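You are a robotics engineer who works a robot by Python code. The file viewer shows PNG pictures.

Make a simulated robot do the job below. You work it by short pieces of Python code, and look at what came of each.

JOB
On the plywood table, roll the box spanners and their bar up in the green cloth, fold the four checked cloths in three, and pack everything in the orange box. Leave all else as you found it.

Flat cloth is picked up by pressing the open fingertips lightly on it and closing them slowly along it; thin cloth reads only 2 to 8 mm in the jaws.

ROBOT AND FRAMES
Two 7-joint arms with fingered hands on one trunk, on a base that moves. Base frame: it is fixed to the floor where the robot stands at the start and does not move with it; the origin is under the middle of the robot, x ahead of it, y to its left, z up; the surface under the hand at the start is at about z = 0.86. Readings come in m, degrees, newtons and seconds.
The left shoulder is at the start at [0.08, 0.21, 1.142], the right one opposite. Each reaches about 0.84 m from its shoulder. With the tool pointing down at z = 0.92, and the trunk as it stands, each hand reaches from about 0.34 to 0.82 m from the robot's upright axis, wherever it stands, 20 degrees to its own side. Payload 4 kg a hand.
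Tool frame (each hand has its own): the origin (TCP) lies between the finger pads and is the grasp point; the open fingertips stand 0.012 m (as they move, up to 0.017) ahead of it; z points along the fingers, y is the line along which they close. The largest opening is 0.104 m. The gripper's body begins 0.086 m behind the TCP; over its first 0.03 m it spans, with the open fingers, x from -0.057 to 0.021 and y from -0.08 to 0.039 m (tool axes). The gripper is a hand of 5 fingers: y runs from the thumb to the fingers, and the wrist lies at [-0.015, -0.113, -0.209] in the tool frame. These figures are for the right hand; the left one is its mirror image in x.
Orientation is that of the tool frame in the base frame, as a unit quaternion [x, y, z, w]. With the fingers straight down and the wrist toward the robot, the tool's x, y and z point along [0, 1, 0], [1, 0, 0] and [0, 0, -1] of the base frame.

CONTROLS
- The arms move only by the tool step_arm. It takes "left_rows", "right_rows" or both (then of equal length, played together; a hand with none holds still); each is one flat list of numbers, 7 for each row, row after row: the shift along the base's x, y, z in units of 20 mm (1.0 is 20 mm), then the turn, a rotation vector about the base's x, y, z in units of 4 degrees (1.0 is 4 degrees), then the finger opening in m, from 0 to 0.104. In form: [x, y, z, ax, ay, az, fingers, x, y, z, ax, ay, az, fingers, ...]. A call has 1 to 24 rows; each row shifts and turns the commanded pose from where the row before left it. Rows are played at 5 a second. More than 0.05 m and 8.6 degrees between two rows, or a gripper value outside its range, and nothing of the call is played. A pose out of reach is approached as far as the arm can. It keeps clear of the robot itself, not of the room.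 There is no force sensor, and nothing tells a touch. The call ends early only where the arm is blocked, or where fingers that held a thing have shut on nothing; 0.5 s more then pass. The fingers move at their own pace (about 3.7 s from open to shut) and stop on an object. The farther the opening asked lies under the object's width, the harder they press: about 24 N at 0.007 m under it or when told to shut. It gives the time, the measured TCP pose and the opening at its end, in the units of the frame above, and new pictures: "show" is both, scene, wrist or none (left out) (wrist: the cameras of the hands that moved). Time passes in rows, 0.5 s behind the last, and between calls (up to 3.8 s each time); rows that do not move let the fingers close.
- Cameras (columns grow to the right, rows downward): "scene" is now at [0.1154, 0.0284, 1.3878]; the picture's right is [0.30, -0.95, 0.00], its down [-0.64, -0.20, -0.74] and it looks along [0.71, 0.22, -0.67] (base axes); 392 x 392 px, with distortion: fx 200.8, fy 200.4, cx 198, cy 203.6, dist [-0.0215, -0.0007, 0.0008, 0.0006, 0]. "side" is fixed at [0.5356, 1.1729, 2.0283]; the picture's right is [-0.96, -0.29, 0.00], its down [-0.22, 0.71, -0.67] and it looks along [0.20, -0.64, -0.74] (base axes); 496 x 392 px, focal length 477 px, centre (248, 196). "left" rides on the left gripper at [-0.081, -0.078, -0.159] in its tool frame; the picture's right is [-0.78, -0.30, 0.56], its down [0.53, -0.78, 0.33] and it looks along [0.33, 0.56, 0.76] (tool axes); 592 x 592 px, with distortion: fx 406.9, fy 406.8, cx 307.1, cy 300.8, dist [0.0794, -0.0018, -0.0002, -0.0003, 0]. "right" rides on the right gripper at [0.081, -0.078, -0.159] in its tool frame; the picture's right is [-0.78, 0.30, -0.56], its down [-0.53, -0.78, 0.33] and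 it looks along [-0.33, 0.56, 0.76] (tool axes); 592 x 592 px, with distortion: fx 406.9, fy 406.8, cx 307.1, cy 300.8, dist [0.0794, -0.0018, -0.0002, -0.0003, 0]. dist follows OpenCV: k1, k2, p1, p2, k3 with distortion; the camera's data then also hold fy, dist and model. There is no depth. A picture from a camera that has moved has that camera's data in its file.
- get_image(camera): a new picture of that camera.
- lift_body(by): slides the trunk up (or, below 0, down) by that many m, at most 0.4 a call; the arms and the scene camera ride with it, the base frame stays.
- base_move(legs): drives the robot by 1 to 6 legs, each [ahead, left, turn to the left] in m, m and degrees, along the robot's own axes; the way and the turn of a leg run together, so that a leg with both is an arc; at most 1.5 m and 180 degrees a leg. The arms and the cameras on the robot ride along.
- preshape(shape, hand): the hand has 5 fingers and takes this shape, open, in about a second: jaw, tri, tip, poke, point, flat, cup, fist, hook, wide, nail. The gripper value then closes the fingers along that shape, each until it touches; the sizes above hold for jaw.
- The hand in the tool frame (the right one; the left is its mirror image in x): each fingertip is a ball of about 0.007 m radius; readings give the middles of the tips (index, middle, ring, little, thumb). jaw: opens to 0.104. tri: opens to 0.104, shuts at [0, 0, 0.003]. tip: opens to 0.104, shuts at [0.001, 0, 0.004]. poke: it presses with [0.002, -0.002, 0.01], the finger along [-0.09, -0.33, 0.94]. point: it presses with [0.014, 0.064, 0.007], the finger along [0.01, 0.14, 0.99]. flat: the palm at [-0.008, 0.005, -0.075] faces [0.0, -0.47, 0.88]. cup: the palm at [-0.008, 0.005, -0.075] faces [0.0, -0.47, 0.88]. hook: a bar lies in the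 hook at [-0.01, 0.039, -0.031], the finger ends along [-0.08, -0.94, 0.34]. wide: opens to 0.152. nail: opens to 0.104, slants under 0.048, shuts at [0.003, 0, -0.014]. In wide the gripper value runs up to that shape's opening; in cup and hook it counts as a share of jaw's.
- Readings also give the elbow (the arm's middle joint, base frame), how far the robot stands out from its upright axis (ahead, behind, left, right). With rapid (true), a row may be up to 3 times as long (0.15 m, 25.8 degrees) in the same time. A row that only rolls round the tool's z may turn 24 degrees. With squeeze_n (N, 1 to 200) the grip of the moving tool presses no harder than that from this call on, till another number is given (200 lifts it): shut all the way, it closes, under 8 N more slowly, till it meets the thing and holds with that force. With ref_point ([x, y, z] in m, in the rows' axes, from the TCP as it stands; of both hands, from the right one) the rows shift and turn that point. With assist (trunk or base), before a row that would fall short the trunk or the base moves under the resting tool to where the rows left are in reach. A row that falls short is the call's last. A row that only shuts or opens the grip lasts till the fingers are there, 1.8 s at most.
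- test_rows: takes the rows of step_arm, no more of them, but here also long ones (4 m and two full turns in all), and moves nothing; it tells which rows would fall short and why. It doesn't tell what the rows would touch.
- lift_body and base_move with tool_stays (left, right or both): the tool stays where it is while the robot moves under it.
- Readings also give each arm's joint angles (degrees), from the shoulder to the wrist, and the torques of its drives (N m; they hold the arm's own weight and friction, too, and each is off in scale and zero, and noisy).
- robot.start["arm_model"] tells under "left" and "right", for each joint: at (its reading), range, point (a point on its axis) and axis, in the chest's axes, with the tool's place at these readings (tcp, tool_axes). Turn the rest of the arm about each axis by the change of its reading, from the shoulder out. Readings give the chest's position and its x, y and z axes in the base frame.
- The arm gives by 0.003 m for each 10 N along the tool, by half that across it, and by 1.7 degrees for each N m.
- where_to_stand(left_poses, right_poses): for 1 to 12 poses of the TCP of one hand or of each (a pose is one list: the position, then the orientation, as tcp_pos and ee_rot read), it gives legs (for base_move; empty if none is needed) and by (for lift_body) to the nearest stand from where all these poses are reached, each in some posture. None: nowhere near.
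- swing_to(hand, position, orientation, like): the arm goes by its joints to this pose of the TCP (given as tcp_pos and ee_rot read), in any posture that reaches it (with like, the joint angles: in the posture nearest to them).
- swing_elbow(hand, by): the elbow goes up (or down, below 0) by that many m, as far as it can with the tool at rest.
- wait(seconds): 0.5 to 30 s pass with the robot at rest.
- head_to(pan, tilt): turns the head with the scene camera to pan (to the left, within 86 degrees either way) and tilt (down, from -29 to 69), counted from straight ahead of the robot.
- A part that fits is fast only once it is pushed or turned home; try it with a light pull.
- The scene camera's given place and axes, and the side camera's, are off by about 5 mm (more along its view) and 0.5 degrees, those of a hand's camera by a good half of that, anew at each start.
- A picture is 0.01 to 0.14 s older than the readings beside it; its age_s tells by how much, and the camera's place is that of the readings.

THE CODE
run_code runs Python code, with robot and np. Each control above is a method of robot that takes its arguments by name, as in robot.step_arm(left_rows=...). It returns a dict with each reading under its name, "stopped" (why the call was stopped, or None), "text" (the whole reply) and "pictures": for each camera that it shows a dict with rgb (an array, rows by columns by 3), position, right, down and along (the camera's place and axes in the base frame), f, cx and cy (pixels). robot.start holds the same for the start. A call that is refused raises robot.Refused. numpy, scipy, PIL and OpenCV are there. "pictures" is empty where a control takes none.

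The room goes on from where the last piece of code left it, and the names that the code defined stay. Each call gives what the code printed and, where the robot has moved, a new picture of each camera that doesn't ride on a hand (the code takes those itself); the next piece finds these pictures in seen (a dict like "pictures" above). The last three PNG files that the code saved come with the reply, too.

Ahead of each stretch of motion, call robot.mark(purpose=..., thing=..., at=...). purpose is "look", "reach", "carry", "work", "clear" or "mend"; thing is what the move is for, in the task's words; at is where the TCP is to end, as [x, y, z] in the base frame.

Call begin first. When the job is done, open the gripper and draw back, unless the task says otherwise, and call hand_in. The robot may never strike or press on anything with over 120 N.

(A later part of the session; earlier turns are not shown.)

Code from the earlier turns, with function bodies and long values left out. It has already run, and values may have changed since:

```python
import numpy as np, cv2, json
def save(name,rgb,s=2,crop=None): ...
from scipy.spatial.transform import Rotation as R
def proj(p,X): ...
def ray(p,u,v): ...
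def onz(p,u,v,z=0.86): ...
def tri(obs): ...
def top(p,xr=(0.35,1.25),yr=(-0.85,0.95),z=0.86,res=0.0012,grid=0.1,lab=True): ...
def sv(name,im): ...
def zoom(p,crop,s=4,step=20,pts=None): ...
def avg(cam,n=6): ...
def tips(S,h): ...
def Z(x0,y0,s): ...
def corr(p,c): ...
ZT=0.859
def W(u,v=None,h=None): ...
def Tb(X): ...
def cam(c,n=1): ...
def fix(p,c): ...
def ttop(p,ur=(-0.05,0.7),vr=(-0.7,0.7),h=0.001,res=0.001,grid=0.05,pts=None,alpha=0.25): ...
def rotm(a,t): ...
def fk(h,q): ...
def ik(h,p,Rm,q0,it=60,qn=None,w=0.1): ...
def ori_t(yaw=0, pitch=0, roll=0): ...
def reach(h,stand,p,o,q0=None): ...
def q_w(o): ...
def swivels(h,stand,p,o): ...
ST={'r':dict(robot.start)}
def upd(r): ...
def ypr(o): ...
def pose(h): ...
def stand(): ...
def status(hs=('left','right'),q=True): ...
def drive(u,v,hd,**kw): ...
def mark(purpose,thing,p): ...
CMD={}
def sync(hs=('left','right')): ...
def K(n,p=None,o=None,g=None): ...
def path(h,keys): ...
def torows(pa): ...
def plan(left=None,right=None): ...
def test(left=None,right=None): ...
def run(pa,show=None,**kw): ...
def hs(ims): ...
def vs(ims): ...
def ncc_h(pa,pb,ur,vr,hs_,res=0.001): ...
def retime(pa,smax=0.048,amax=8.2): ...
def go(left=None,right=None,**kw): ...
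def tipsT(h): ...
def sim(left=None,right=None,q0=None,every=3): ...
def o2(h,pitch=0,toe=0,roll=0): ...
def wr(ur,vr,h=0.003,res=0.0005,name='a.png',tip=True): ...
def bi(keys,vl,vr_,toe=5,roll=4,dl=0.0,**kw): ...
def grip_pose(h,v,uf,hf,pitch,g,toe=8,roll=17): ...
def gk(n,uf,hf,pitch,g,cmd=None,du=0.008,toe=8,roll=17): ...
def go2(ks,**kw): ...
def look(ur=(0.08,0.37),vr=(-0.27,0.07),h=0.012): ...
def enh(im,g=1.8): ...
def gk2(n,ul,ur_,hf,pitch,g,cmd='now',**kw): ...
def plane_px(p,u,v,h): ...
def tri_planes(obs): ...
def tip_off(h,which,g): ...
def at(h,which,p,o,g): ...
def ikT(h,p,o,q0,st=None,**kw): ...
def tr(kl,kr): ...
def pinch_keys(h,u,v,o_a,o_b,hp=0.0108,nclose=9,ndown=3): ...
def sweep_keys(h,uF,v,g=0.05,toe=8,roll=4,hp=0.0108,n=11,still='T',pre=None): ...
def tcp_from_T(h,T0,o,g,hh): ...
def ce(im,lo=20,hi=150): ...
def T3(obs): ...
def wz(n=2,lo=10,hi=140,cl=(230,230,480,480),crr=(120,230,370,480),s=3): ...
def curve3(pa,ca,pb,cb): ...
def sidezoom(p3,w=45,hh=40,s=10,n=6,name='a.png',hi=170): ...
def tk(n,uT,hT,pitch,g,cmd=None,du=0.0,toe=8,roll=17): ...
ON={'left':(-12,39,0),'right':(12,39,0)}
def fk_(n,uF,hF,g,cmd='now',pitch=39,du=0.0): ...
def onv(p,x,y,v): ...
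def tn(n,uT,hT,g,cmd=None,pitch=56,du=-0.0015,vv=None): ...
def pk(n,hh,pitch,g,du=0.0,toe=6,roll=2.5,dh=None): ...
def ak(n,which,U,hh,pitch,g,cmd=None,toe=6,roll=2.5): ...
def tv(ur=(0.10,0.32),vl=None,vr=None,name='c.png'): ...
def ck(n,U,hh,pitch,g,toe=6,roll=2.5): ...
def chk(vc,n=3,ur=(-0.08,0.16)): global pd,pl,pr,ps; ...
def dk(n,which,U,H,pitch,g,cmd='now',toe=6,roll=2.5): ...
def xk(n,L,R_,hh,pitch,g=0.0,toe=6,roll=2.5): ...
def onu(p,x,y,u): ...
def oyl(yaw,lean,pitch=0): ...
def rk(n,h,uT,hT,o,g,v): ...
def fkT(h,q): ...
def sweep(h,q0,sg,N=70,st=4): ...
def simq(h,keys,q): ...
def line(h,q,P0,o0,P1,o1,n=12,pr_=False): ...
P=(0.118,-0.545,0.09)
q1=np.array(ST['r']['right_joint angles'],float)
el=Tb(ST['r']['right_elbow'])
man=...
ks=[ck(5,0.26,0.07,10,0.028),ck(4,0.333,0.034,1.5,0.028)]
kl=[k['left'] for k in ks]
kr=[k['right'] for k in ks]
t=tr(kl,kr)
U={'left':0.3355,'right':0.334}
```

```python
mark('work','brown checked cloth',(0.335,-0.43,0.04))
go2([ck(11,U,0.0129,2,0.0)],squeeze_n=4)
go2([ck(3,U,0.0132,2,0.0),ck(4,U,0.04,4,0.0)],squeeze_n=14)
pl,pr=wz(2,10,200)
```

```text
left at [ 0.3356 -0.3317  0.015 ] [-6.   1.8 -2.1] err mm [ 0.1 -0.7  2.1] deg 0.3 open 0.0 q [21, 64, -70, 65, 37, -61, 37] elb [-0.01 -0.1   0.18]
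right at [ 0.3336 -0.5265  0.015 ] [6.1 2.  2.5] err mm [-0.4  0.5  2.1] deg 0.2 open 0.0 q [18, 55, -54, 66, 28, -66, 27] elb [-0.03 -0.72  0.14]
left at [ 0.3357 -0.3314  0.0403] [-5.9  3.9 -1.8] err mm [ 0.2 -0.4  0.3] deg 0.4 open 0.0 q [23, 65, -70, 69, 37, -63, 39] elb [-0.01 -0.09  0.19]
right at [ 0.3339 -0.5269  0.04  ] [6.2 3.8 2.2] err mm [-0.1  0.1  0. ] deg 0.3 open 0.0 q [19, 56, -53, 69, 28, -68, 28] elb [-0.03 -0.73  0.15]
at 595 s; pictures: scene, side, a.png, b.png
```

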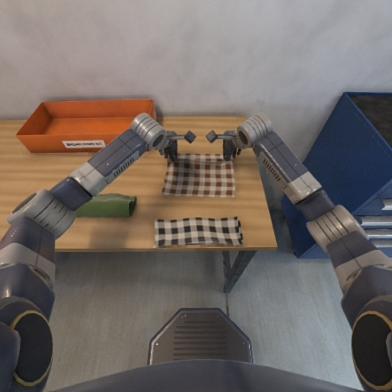

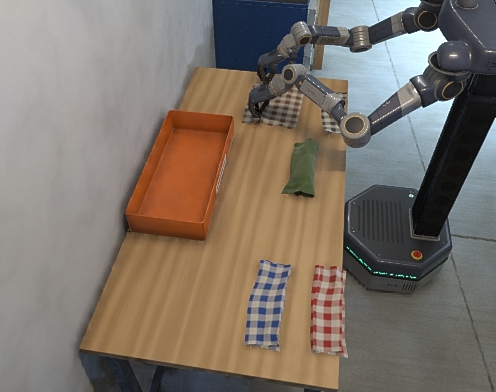

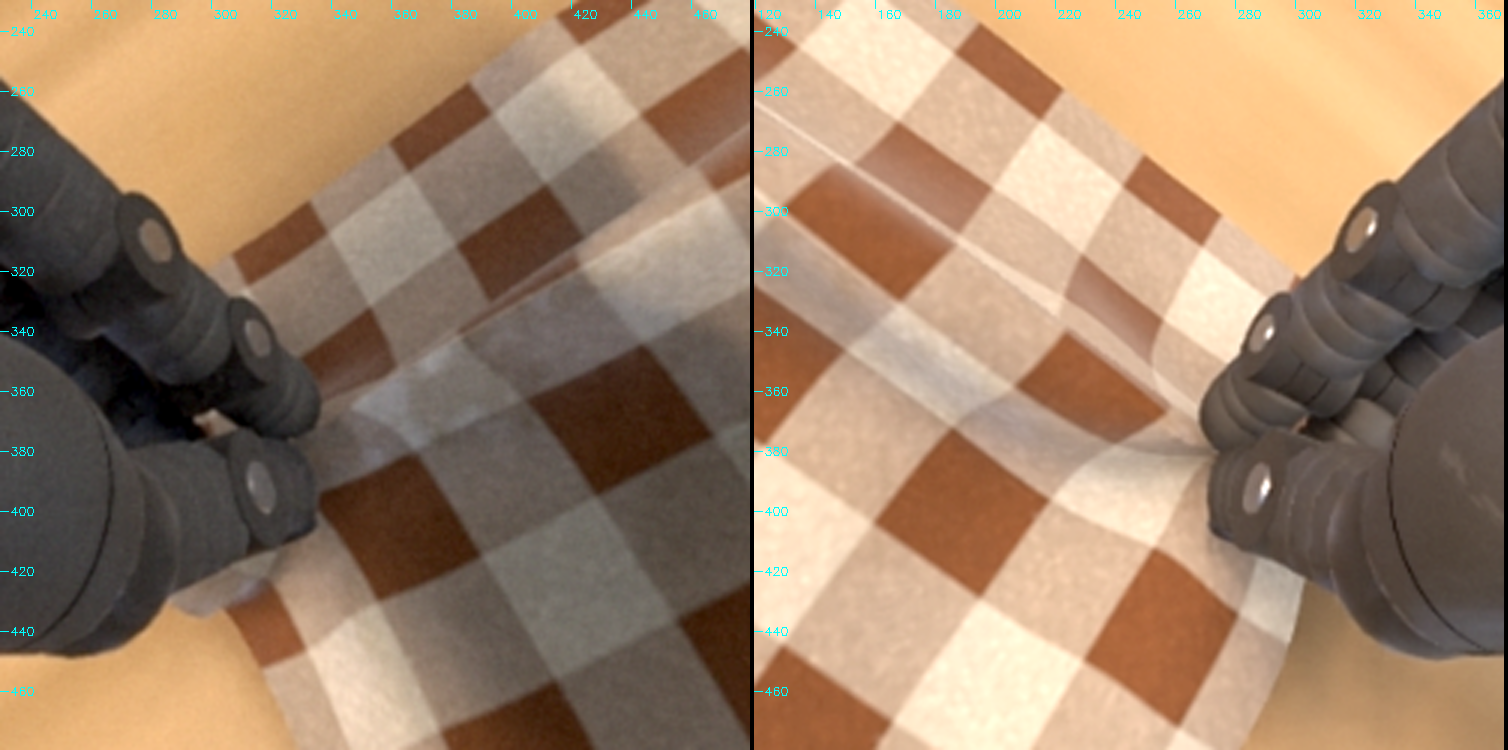

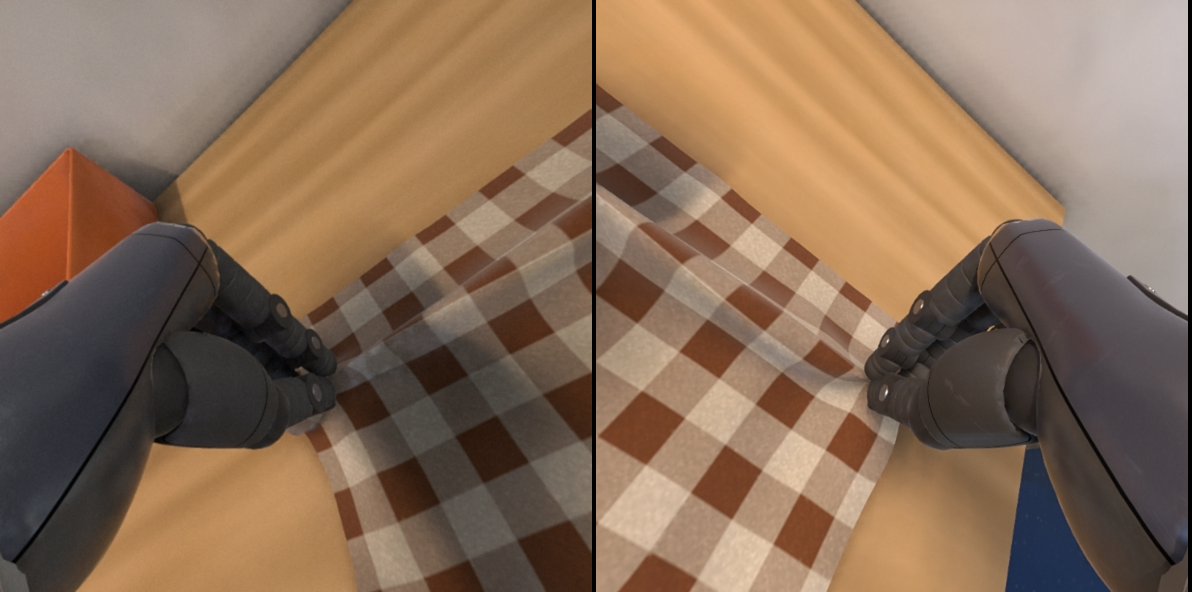

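```python
U2={h:U[h]-0.014 for h in U}
mark('work','brown checked cloth',(0.321,-0.43,0.098))
go2([ck(5,U2,0.098,12,0.0)])
chk(-0.43,ur=(0.14,0.44))
sv('c.png',hs([ttop(pl,(0.16,0.36),(-0.48,-0.27),0.002,0.0004,0.02,alpha=0.2),ttop(pr,(0.16,0.36),(-0.59,-0.38),0.002,0.0004,0.02,alpha=0.2)]))
```

```text
left at [ 0.3219 -0.3313  0.0983] [-6.1 12.  -1. ] err mm [ 0.4 -0.3  0.3] deg 0.3 open 0.0 q [27, 67, -70, 82, 31, -66, 44] elb [-0.02 -0.07  0.2 ]
right at [ 0.3203 -0.527   0.0982] [ 6.3 11.9  1.4] err mm [0.3 0.  0.2] deg 0.2 open 0.0 q [23, 56, -54, 82, 23, -71, 32] elb [-0.03 -0.74  0.15]
at 597 s; pictures: scene, side, a.png, b.png, c.png
```

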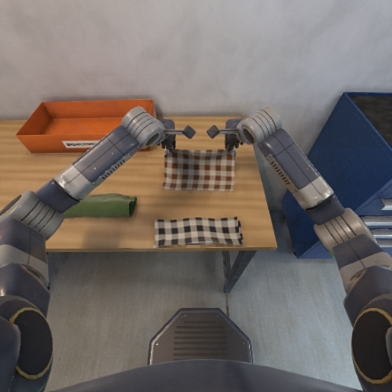

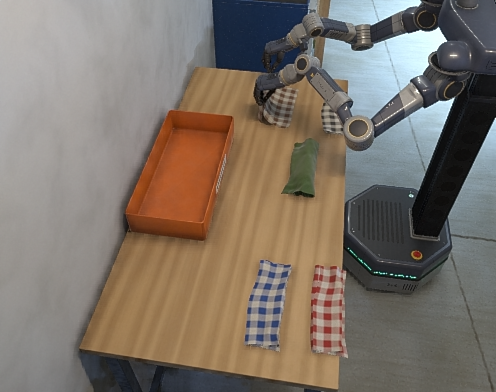

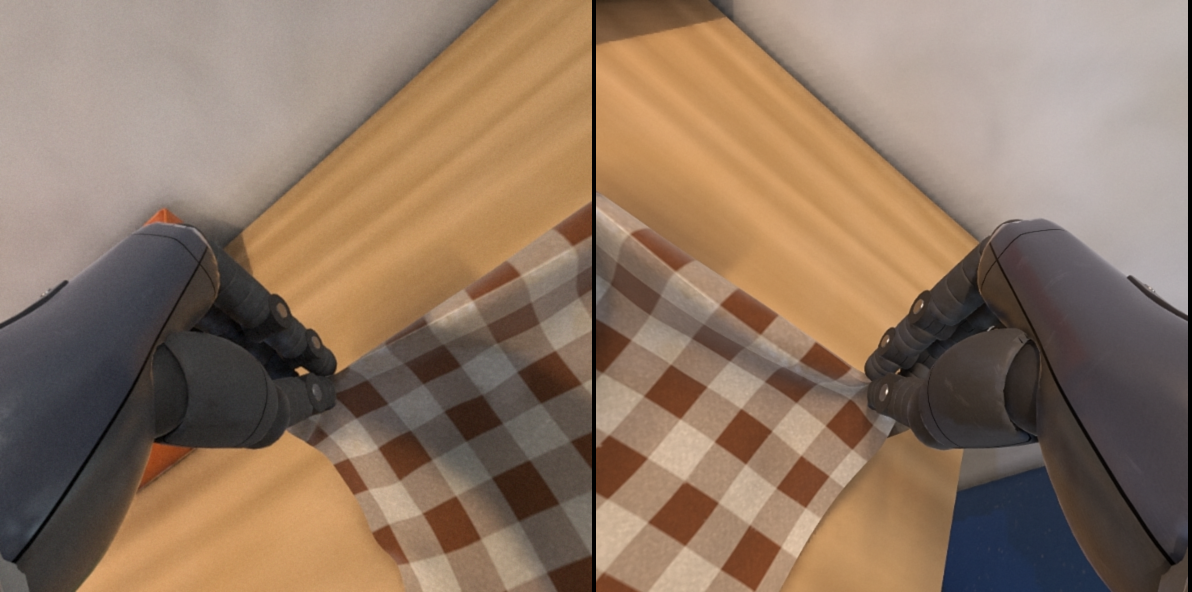

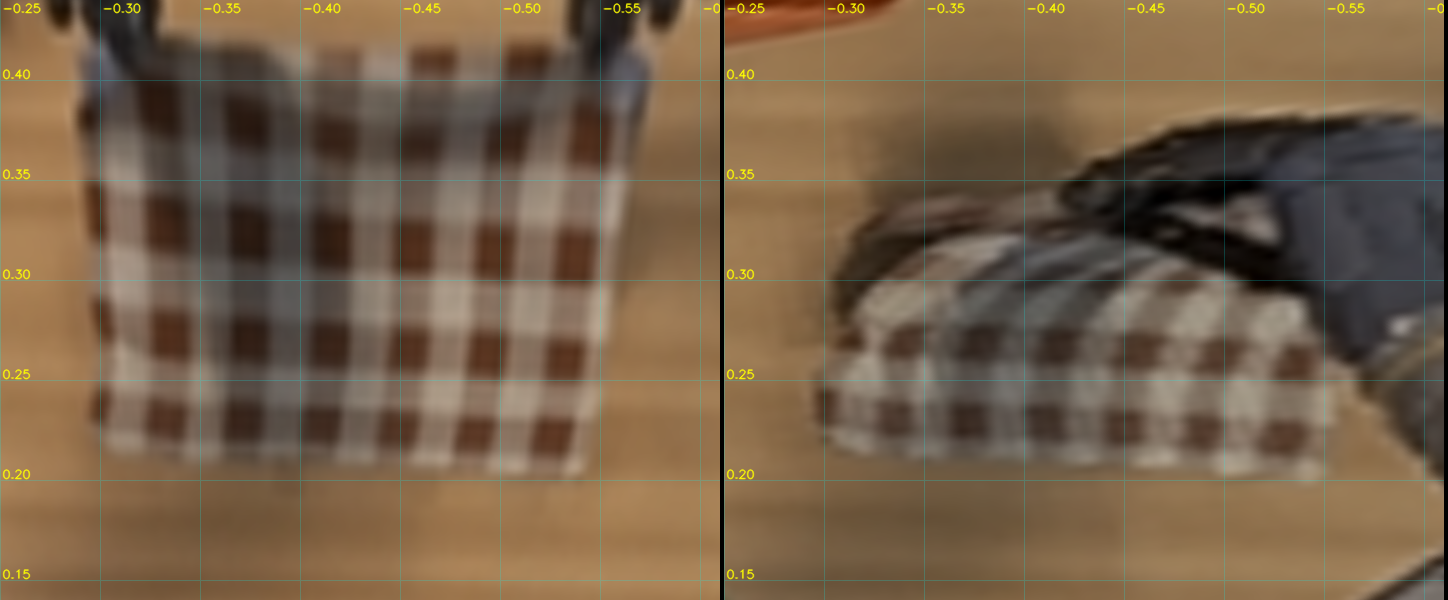

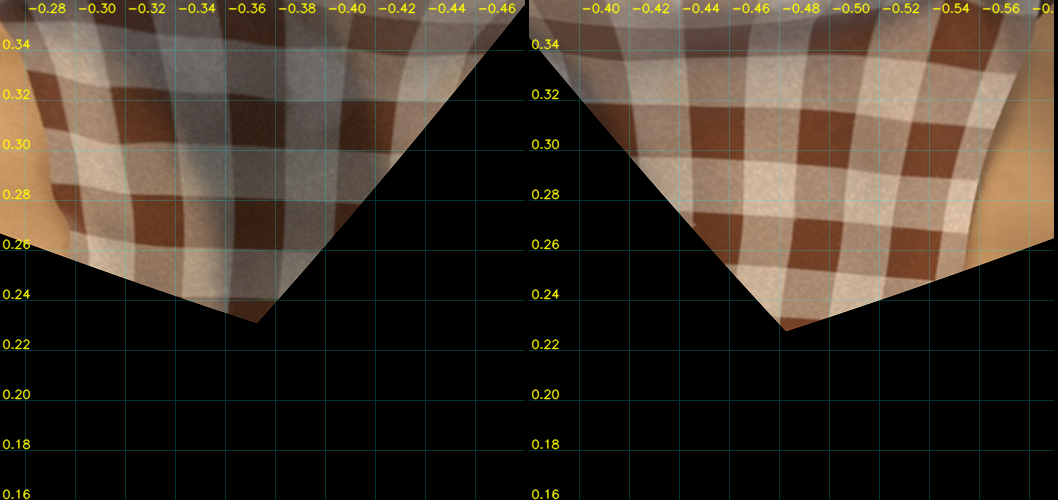

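```python
E={'left':0.213,'right':0.2035}
def rk2(n,du,hh,pit,f): return xk(n,(E['left']+du,-0.331+0.006*f),(E['right']+du,-0.527+0.008*f),hh,pit)
ks=[rk2(3,0.078,0.088,20,0.3),rk2(3,0.038,0.057,31,0.7),rk2(4,0.005,0.0185,39,1)]
kl=[k['left'] for k in ks]; kr=[k['right'] for k in ks]
sim(kl,kr,every=3); print(tr(kl,kr))
```

```text
left 0 [ 0.32 -0.33  0.1 ] [ 27  67 -70  80  32 -65  43] e 0.000 elb [-0.02 -0.08  0.2 ] wr [ 0.17 -0.3   0.28]
left 3 [ 0.29 -0.33  0.09] [ 34  59 -76  92  18 -63  50] e 0.000 elb [-0.05 -0.06  0.17] wr [ 0.12 -0.29  0.25]
left 6 [ 0.25 -0.33  0.06] [ 45  44 -87 102  -8 -55  57] e 0.000 elb [-0.12 -0.05  0.11] wr [ 0.05 -0.29  0.18]
left 9 [ 0.22 -0.33  0.02] [  59   32 -100  104  -30  -46   63] e 0.000 elb [-0.19 -0.07  0.07] wr [ 0.01 -0.29  0.12]
left 10 [ 0.22 -0.32  0.02] [  63   30 -103  103  -34  -44   65] e 0.000 elb [-0.2  -0.07  0.07] wr [ 0.   -0.29  0.11]
right 0 [ 0.32 -0.53  0.1 ] [ 22  57 -54  80  23 -70  32] e 0.000 elb [-0.03 -0.74  0.15] wr [ 0.17 -0.56  0.28]
right 3 [ 0.28 -0.52  0.09] [ 28  46 -60  94  11 -67  36] e 0.000 elb [-0.08 -0.75  0.11] wr [ 0.11 -0.56  0.25]
right 6 [ 0.24 -0.52  0.06] [ 40  27 -70 104 -11 -54  37] e 0.000 elb [-0.17 -0.73  0.05] wr [ 0.04 -0.56  0.18]
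right 9 [ 0.21 -0.52  0.02] [ 64   3 -84 105 -23 -34  24] e 0.000 elb [-0.27 -0.66  0.02] wr [-0.   -0.56  0.12]
right 10 [ 0.21 -0.52  0.02] [ 61  -7 -74 104 -19 -27  10] e 0.000 elb [-0.29 -0.61  0.03] wr [-0.01 -0.55  0.11]
(10, 'every row is in reach')
at 597 s; pictures: scene, side
```

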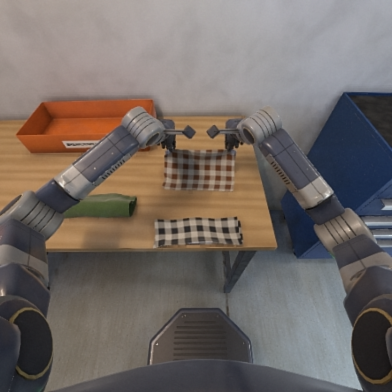

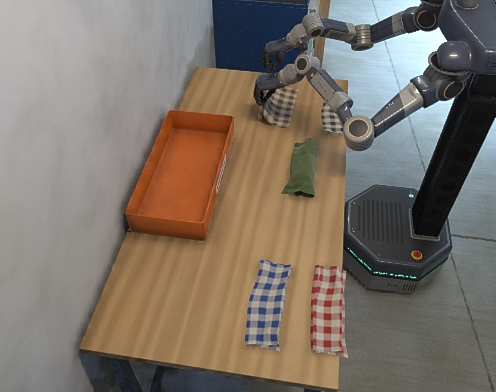

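```python
mark('work','brown checked cloth',(0.213,-0.422,0.0185))
r=upd(robot.swing_elbow(hand='right',by=0.065)); status(('right',))
sim(None,kr,every=5)
if ST['r']['right_joint angles'][1]>62:
    go(kl,kr)
    chk(-0.425,ur=(0.14,0.40))
    PL={'left':(E['left']+0.005,-0.325),'right':(E['right']+0.005,-0.519)}
```

```text
right [ 0.3205 -0.5272  0.0981] [ 6.3 11.8  1.3] open 0.0 elb [-0.02 -0.79  0.21] ('q', [29.7, 68.7, -73.6, 82.2, 34.2, -64.4, 44.9], 'tq', [-0.33, 12.81, 5.75, 3.24, -0.81, 0.85, -0.11])
t 597.9 stand [-0.333 -0.424 -0.1    0.04 ] stopped None
right 0 [ 0.32 -0.53  0.1 ] [ 28  69 -74  80  34 -64  45] e 0.000 elb [-0.02 -0.79  0.21] wr [ 0.17 -0.56  0.28]
right 5 [ 0.25 -0.52  0.07] [ 42  52 -87 102   1 -60  59] e 0.000 elb [-0.09 -0.81  0.14] wr [ 0.06 -0.56  0.2 ]
right 10 [ 0.21 -0.52  0.02] [  60   35 -107  104  -35  -49   71] e 0.000 elb [-0.18 -0.8   0.08] wr [-0.01 -0.55  0.11]
left at [ 0.2181 -0.3263  0.0187] [-7.8 38.7  2.4] err mm [ 0.1 -1.3  0.2] deg 0.1 open 0.0 q [62, 30, -104, 104, -35, -45, 66] elb [-0.2  -0.07  0.07]
right at [ 0.208  -0.5191  0.0188] [ 7.9 38.6 -2.5] err mm [-0.5 -0.1  0.3] deg 0.2 open 0.0 q [61, 35, -108, 106, -36, -49, 71] elb [-0.18 -0.8   0.08]
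at 601 s; pictures: scene, side, a.png, b.png
```

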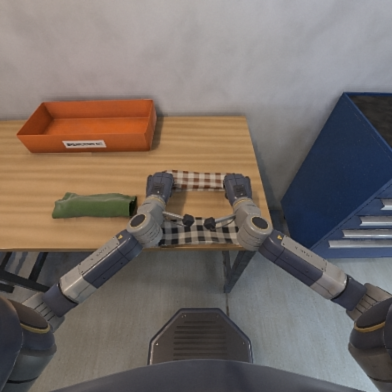

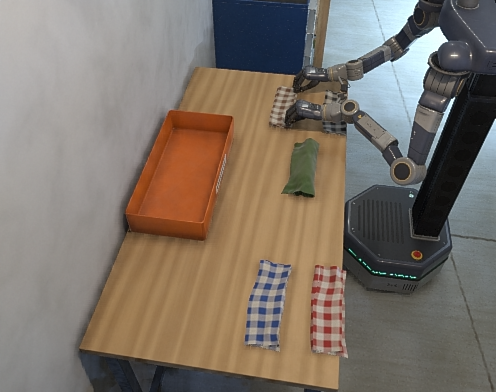

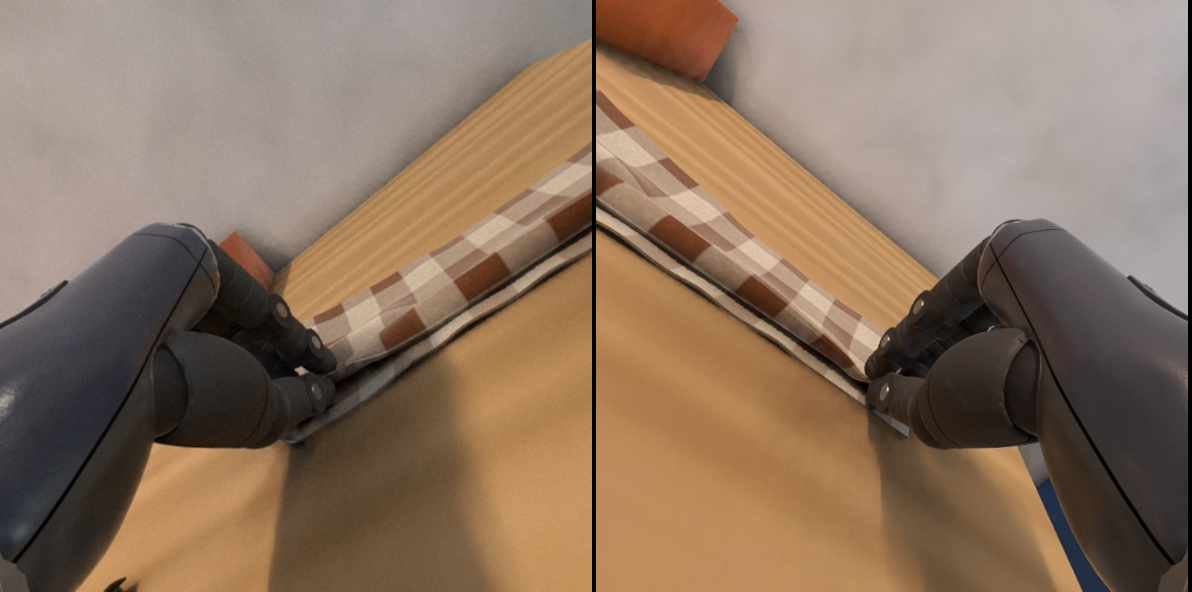

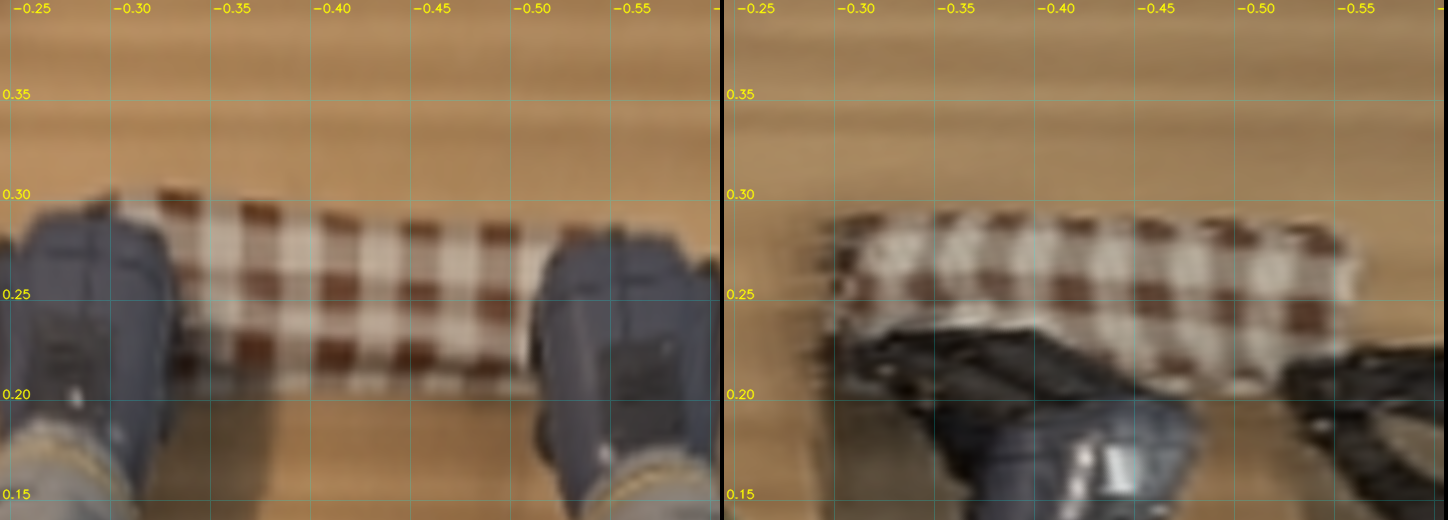

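```python
u_={h:PL[h][0]-0.004 for h in PL}
mark('clear','brown checked cloth',(0.195,-0.422,0.068))
go2([ck(2,u_,0.0215,37,0.0),dk(3,'T',{h:u_[h]-0.013 for h in PL},0.016,33,0.018,cmd=None),ck(3,{h:u_[h]-0.016 for h in PL},0.068,24,0.04)])
chk(-0.425,ur=(-0.05,0.35))
sv('c.png',hs([ttop(pl,(0.17,0.33),(-0.58,-0.27),0.006,0.0005,0.02,alpha=0.2),ttop(pr,(0.17,0.33),(-0.58,-0.27),0.006,0.0005,0.02,alpha=0.2)]))
```

```text
left at [ 0.1976 -0.3255  0.0684] [-6.5 23.8  0.3] err mm [-0.4 -0.5  0.4] deg 0.2 open 0.041 q [48, 44, -88, 114, 0, -69, 52] elb [-0.13 -0.05  0.11]
right at [ 0.1879 -0.5192  0.0681] [ 6.7 23.7 -0.1] err mm [-0.6 -0.2  0.1] deg 0.3 open 0.0387 q [49, 46, -91, 116, 0, -70, 56] elb [-0.12 -0.81  0.12]
at 603 s; pictures: scene, side, a.png, b.png, c.png
```

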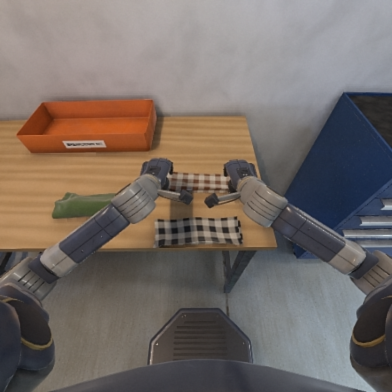

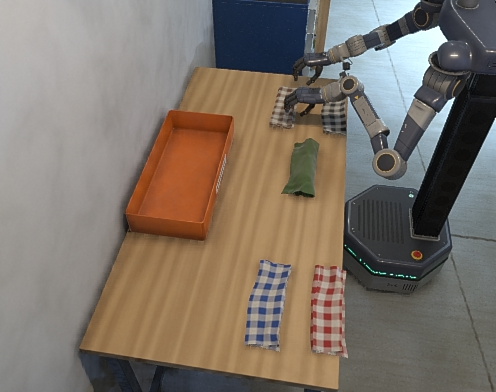

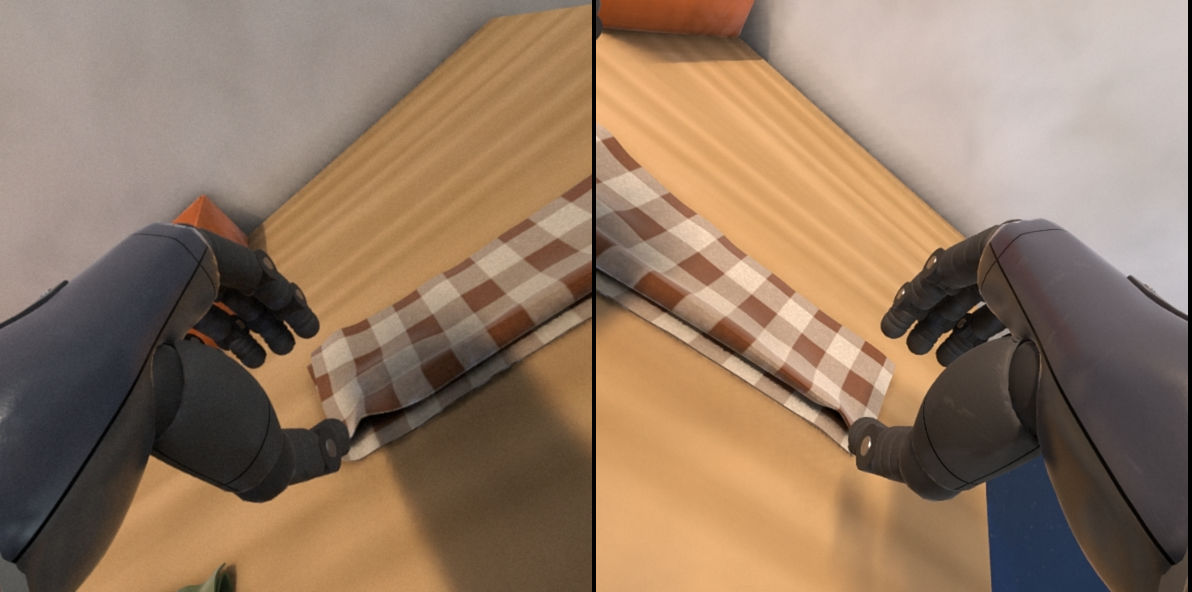

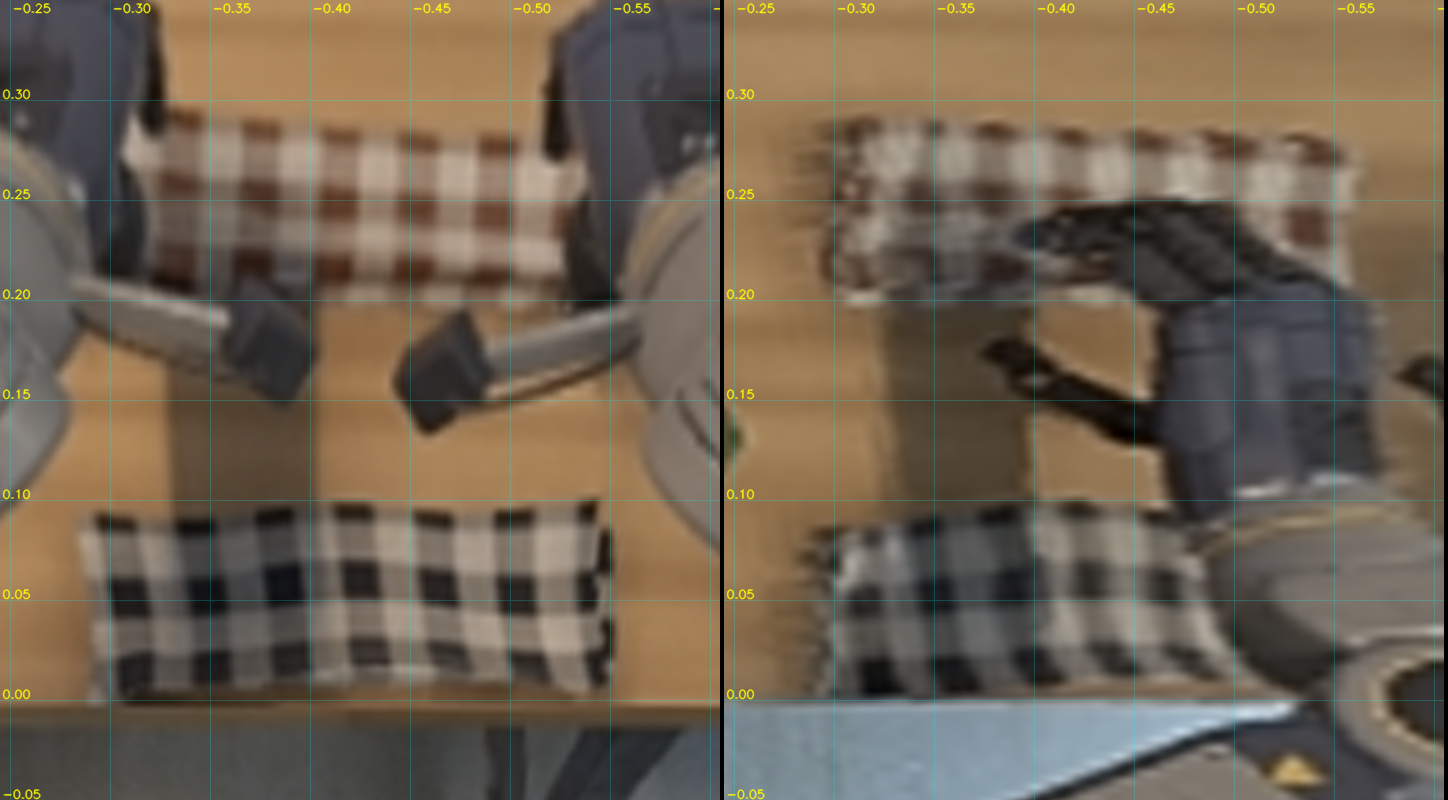

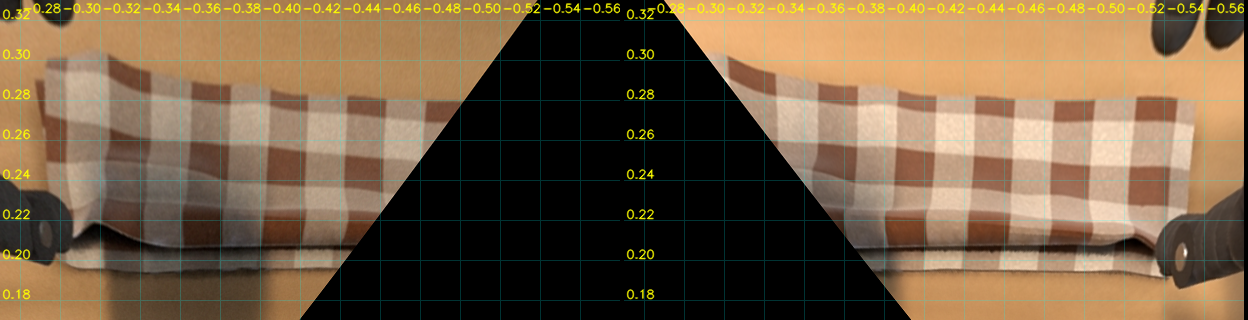

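```python
def simat(st,h,q,poses,n=6):
    Rb_=R.from_euler('z',st[2],degrees=True).inv(); c_=np.array([st[0],st[1],1.142+stand()[3]-ZT]); q=np.array(q,float)
    x,Rc,_,_=fk(h,q); P0=Rb_.inv().apply(x)+c_; o0=np.array(ypr(Rb_.inv()*R.from_matrix(Rc)))
    for P1,o1 in poses:
        for s in np.linspace(0,1,n+1)[1:]:
            q,e,pts=ik(h,Rb_.apply(P0*(1-s)+np.array(P1)*s-c_),(Rb_*ori_t(*(o0*(1-s)+np.array(o1)*s))).as_matrix(),q,it=15)
        P0=np.array(P1,float); o0=np.array(o1,float)
        print('  ',h,P0.round(3),q.round().astype(int),'e %.3f'%e,'elb',(Rb_.inv().apply(pts[3])+c_).round(2),'wr',(Rb_.inv().apply(pts[5])+c_).round(2))
    return q
print(ON, {k:ST['r'][k] for k in ST['r'] if 'out' in k or 'ahead' in k})
for su_ in (-0.54,-0.58):
  print(su_)
  for h,s,v in (('left',-1,-0.318),('right',1,-0.52)):
    q=simat((su_,-0.42,0),h,ST['r'][h+'_joint angles'],[((0.007,v,-0.005),(s*12,56,0)),((-0.007,v,0.006),(s*12,56,0)),((0.03,v,0.2),(s*10,40,0))])
    q=simat((-0.2,0.02,0),h,q,[((0.60,v+0.44,0.2),(s*10,38,0)),((0.60,v+0.44,0.08),(s*10,35,0)),((0.555,v+0.44,0.016),(s*8,22,0))])
print(ST['r']['text'][-900:])
```

```text
{'left': (-12, 39, 0), 'right': (12, 39, 0)} {'stands out': [0.58, 0.27, 0.45, 0.46], "left joints allow a turn about the tool's z of": [60.0, -70.0], "right joints allow a turn about the tool's z of": [70.0, -60.0]}
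-0.54
   left [ 0.007 -0.318 -0.005] [  93   18 -122   91 -109  -20  126] e 0.000 elb [-0.48 -0.11  0.04] wr [-0.22 -0.25  0.02]
   left [-0.007 -0.318  0.006] [  99   20 -128   95 -104  -20  120] e 0.000 elb [-0.49 -0.1   0.05] wr [-0.24 -0.25  0.03]
   left [ 0.03  -0.318  0.2  ] [ 43  50 -71 116   4 -62  45] e 0.000 elb [-0.31 -0.04  0.13] wr [-0.19 -0.26  0.29]
   left [0.6   0.122 0.2  ] [ 18  73 -63  55  23 -32  38] e 0.000 elb [0.14 0.33 0.23] wr [0.39 0.17 0.29]
   left [0.6   0.122 0.08 ] [ 15  63 -63  46  13 -22  43] e 0.000 elb [0.13 0.31 0.18] wr [0.39 0.17 0.19]
   left [0.555 0.122 0.016] [ 17  61 -67  50  21 -34  39] e 0.000 elb [0.12 0.32 0.17] wr [0.38 0.16 0.17]
   right [ 0.007 -0.52  -0.005] [  84   22 -119   91 -100  -25  120] e 0.000 elb [-0.47 -0.75  0.05] wr [-0.22 -0.58  0.02]
   right [-0.007 -0.52   0.006] [  89   24 -125   95  -96  -26  116] e 0.000 elb [-0.48 -0.76  0.05] wr [-0.24 -0.58  0.03]
   right [ 0.03 -0.52  0.2 ] [ 43  52 -73 116   3 -63  48] e 0.000 elb [-0.3  -0.8   0.14] wr [-0.19 -0.57  0.29]
   right [ 0.6  -0.08  0.2 ] [ 18  74 -65  55  23 -32  40] e 0.000 elb [ 0.14 -0.3   0.23] wr [ 0.39 -0.13  0.29]
   right [ 0.6  -0.08  0.08] [ 15  64 -65  46  12 -22  46] e 0.000 elb [ 0.13 -0.28  0.18] wr [ 0.39 -0.13  0.19]
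   right [ 0.555 -0.08   0.016] [ 16  62 -70  50  21 -34  41] e 0.000 elb [ 0.12 -0.28  0.18] wr [ 0.38 -0.12  0.17]
-0.58
   left [ 0.007 -0.318 -0.005] [ 91 -14 -84  84 -75  20  61] e 0.000 elb [-0.52 -0.29  0.03] wr [-0.22 -0.25  0.02]
   left [-0.007 -0.318  0.006] [ 79 -13 -74  89 -78  18  65] e 0.000 elb [-0.53 -0.28  0.03] wr [-0.24 -0.25  0.03]
   left [ 0.03  -0.318  0.2  ] [ 105  -58 -105  116 -162   67  129] e 0.251 elb [-0.46 -0.46  0.16] wr [-0.24 -0.31  0.3 ]
   left [0.6   0.122 0.2  ] [ 105  -64 -112   96 -162   73  128] e 0.520 elb [-0.07 -0.03  0.19] wr [0.19 0.03 0.31]
   left [0.6   0.122 0.08 ] [ 105  -58 -102   82 -162   54  119] e 0.450 elb [-0.08 -0.02  0.16] wr [0.22 0.01 0.2 ]
   left [0.555 0.122 0.016] [ 105  -48 -110   88 -162   64  138] e 0.475 elb [-0.08  0.01  0.12] wr [0.21 0.02 0.2 ]
   right [ 0.007 -0.52  -0.005] [  68   19  -98   84 -104  -20  124] e 0.000 elb [-0.48 -0.73  0.04] wr [-0.22 -0.58  0.02]
   right [-0.007 -0.52   0.006] [  77   17 -105   89 -102  -17  119] e 0.000 elb [-0.5  -0.73  0.04] wr [-0.24 -0.58  0.03]
   right [ 0.03 -0.52  0.2 ] [ 105  -59 -105  115 -162   65  128] e 0.248 elb [-0.45 -0.38  0.16] wr [-0.23 -0.54  0.3 ]
   right [ 0.6  -0.08  0.2 ] [ 105  -64 -113   96 -162   72  129] e 0.519 elb [-0.07  0.07  0.19] wr [0.19 0.   0.31]
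   right [ 0.6  -0.08  0.08] [ 105  -58 -102   82 -162   53  120] e 0.449 elb [-0.08  0.06  0.16] wr [0.22 0.03 0.21]
   right [ 0.555 -0.08   0.016] [ 105  -48 -111   88 -162   64  139] e 0.476 elb [-0.08  0.02  0.12] wr [0.2  0.02 0.2 ]
.91, 0.81, -0.02]
left_elbow: [0.421, 0.001, 0.965]
right_tcp_pos: [0.7989, -0.4242, 0.9271]
right_ee_rot: [0.599, 0.774, 0.162, 0.126]
right_opening: 0.0387
right_shape: jaw
right_fingertips: [[0.0061, 0.0276, 0.005], [-0.0106, 0.0269, 0.0049], [-0.0282, 0.0277, 0.0003], [-0.042, 0.0293, -0.0125], [-0.0006, -0.0287, 0.003]]
right_joint angles: [48.9, 46.4, -91.3, 115.7, -0.3, -69.6, 56.2]
right_joint torques: [-0.79, 6.62, 4.75, 4.17, -1.47, 0.78, -0.09]
right_elbow: [0.53, -0.756, 0.976]
left joints allow a turn about the tool's z of: [60.0, -70.0]
right joints allow a turn about the tool's z of: [70.0, -60.0]
trunk travel left (down, up): [-0.557, 0.283]
robot x, y, heading: [0.27, -0.401, 7.7]
stands out: [0.58, 0.27, 0.45, 0.46]
chest position: [0.2741, -0.4003, 1.1826]
chest axes: [[0.9909, 0.1348, -0.0022], [-0.1348, 0.9909, 0.0], [0.0022, 0.0003, 1.0]]
head pan, tilt: [0.0, 55.0]
at 603 s; pictures: none, as the robot has not moved
```

```python
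def simc(h,q,segs,lift,n=6,verbose=False):
    q=np.array(q,float); worst=999; out=[]
    for st,poses in segs:
        c_=np.array([st[0],st[1],1.142+lift-ZT]); x,Rc,_,_=fk(h,q); P0=x+c_; o0=np.array(ypr(R.from_matrix(Rc)))
        for P1,o1 in poses:
            for s in np.linspace(0,1,n+1)[1:]:
                q,e,pts=ik(h,P0*(1-s)+np.array(P1)*s-c_,ori_t(*(o0*(1-s)+np.array(o1)*s)).as_matrix(),q,it=10); worst=min(worst,q[1])
            P0=np.array(P1,float); o0=np.array(o1,float); out.append((q.round().astype(int).tolist(),round(e,3),(pts[3]+c_).round(2).tolist()))
    return q,worst,out
for lift in (0.04,-0.04):
 for su_ in (-0.50,-0.54):
  for pit,toe in ((56,12),(50,12),(50,20)):
    h,s,v='left',-1,-0.318
    segs=[((su_,-0.42),[((0.007,v,-0.005),(s*toe,pit,0)),((-0.007,v,0.006),(s*toe,pit,0)),((0.03,v,0.2),(s*10,40,0))]),((-0.2,0.02),[((0.60,v+0.44,0.2),(s*10,38,0)),((0.60,v+0.44,0.08),(s*10,35,0)),((0.555,v+0.44,0.016),(s*8,22,0)),((0.53,v+0.44,0.15),(s*8,20,0)),((0.34,v+0.44,0.12),(s*8,25,0))])]
    q=ST['r'][h+'_joint angles']; ws=[]
    for cyc in range(2):
        q,w,out=simc(h,q,segs,lift); ws.append((round(w),out[1][0],out[5][2]))
    print(lift,su_,pit,toe,ws)
```

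```text
0.04 -0.5 56 12 [(24, [102, 28, -140, 101, -98, -30, 118], [0.12, 0.31, 0.16]), (20, [105, 27, -141, 101, -100, -28, 119], [0.12, 0.31, 0.16])]
0.04 -0.5 50 12 [(24, [103, 27, -138, 105, -77, -25, 97], [0.12, 0.32, 0.17]), (21, [105, 26, -139, 105, -77, -24, 96], [0.12, 0.31, 0.16])]
0.04 -0.5 50 20 [(9, [105, 26, -145, 107, 30, 3, -16], [0.11, 0.3, 0.15]), (10, [105, 27, -145, 107, 51, 3, -36], [0.11, 0.3, 0.15])]
0.04 -0.54 56 12 [(15, [99, 20, -128, 95, -104, -20, 120], [0.12, 0.32, 0.17]), (13, [104, 18, -131, 95, -108, -17, 122], [0.12, 0.32, 0.17])]
0.04 -0.54 50 12 [(15, [98, 19, -126, 99, -70, -17, 87], [0.12, 0.33, 0.18]), (15, [99, 19, -126, 99, -70, -16, 86], [0.12, 0.32, 0.18])]
0.04 -0.54 50 20 [(17, [100, 20, -121, 98, -47, -2, 64], [0.13, 0.33, 0.2]), (17, [97, 21, -120, 98, -65, -4, 83], [0.14, 0.34, 0.22])]
-0.04 -0.5 56 12 [(26, [99, 29, -133, 115, -67, -27, 86], [0.13, 0.32, 0.11]), (23, [105, 26, -136, 115, -67, -24, 83], [0.13, 0.32, 0.1])]
-0.04 -0.5 50 12 [(30, [90, 32, -126, 119, -47, -34, 71], [0.13, 0.33, 0.11]), (25, [96, 28, -128, 119, -44, -30, 64], [0.13, 0.32, 0.1])]
-0.04 -0.5 50 20 [(32, [94, 34, -123, 117, -33, -20, 61], [0.13, 0.34, 0.13]), (32, [94, 34, -123, 117, -33, -20, 60], [0.13, 0.34, 0.13])]
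-0.04 -0.54 56 12 [(20, [90, 23, -118, 109, -59, -22, 77], [0.13, 0.34, 0.13]), (20, [90, 23, -118, 109, -59, -22, 77], [0.13, 0.34, 0.13])]
-0.04 -0.54 50 12 [(28, [78, 29, -111, 112, -39, -31, 65], [0.13, 0.34, 0.13]), (29, [77, 31, -111, 112, -40, -32, 68], [0.13, 0.34, 0.13])]
-0.04 -0.54 50 20 [(32, [80, 33, -109, 111, -26, -19, 57], [0.14, 0.34, 0.14]), (34, [79, 36, -109, 111, -30, -21, 63], [0.14, 0.35, 0.15])]
at 603 s; pictures: none, as the robot has not moved
```

```python
for h,s,v in (('left',-1,-0.318),('right',1,-0.52)):
    pit,toe,su_,lift=53,14,-0.535,-0.005
    segs=[((su_,-0.42),[((0.007,v,-0.005),(s*toe,pit,0)),((-0.007,v,0.006),(s*toe,pit,0)),((0.03,v,0.2),(s*10,40,0))]),((-0.2,0.02),[((0.60,v+0.44,0.2),(s*10,38,0)),((0.60,v+0.44,0.08),(s*10,35,0)),((0.555,v+0.44,0.016),(s*8,22,0)),((0.53,v+0.44,0.15),(s*8,20,0)),((0.34,v+0.44,0.12),(s*8,25,0))])]
    q=ST['r'][h+'_joint angles']; ws=[]
    for cyc in range(2):
        q,w,out=simc(h,q,segs,lift); ws.append((round(w),out[1][0],out[5][2],max(o_[1] for o_ in out)))
    print(h,ws)
mark('reach','black checked cloth',(-0.01,-0.42,0.068))
r=drive(-0.535,-0.42,0.0); sync()
for h in CMD: CMD[h][6]=0.04
status()
pl,pr=cam('left',2),cam('right',2)
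sv('a.png',hs([pl['rgb'],pr['rgb']]))
sv('c.png',hs([ttop(pl,(-0.04,0.13),(-0.46,-0.26),0.004,0.0003,0.02,alpha=0.2),ttop(pr,(-0.04,0.13),(-0.58,-0.38),0.004,0.0003,0.02,alpha=0.2)]))
print(tipsT('left').round(3),tipsT('right').round(3))
```

```text
left [(18, [97, 22, -124, 106, -60, -16, 77], [0.13, 0.33, 0.15], np.float64(0.0)), (19, [95, 23, -123, 106, -61, -17, 79], [0.13, 0.34, 0.15], np.float64(0.0))]
right [(23, [88, 26, -121, 106, -63, -22, 85], [0.13, -0.3, 0.16], np.float64(0.0)), (23, [88, 26, -121, 106, -63, -22, 85], [0.13, -0.3, 0.16], np.float64(0.0))]
left [-0.0054 -0.3192  0.0681] [-6.3 23.9  0.3] open 0.041 elb [-0.33 -0.04  0.11] ('q', [48.4, 43.7, -87.8, 114.0, -0.3, -68.5, 52.2], 'tq', [-0.5, 8.08, 3.87, 4.71, -0.77, 0.88, -0.05])
right [-0.0145 -0.513   0.0675] [ 6.8 23.8 -0. ] open 0.039 elb [-0.33 -0.81  0.12] ('q', [48.9, 46.3, -91.3, 115.5, -0.4, -69.5, 56.3], 'tq', [-1.1, 7.68, 4.78, 3.89, -1.24, 0.85, -0.06])
t 604.8 stand [-0.539 -0.421  0.2    0.041] stopped None
[[ 0.021 -0.328  0.075]
 [ 0.021 -0.311  0.075]
 [ 0.023 -0.294  0.079]
 [ 0.02  -0.279  0.091]
 [-0.029 -0.316  0.053]] [[ 0.012 -0.504  0.074]
 [ 0.013 -0.52   0.074]
 [ 0.014 -0.538  0.078]
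 [ 0.012 -0.552  0.091]
 [-0.039 -0.517  0.053]]
at 605 s; pictures: scene, side, a.png, c.png
```

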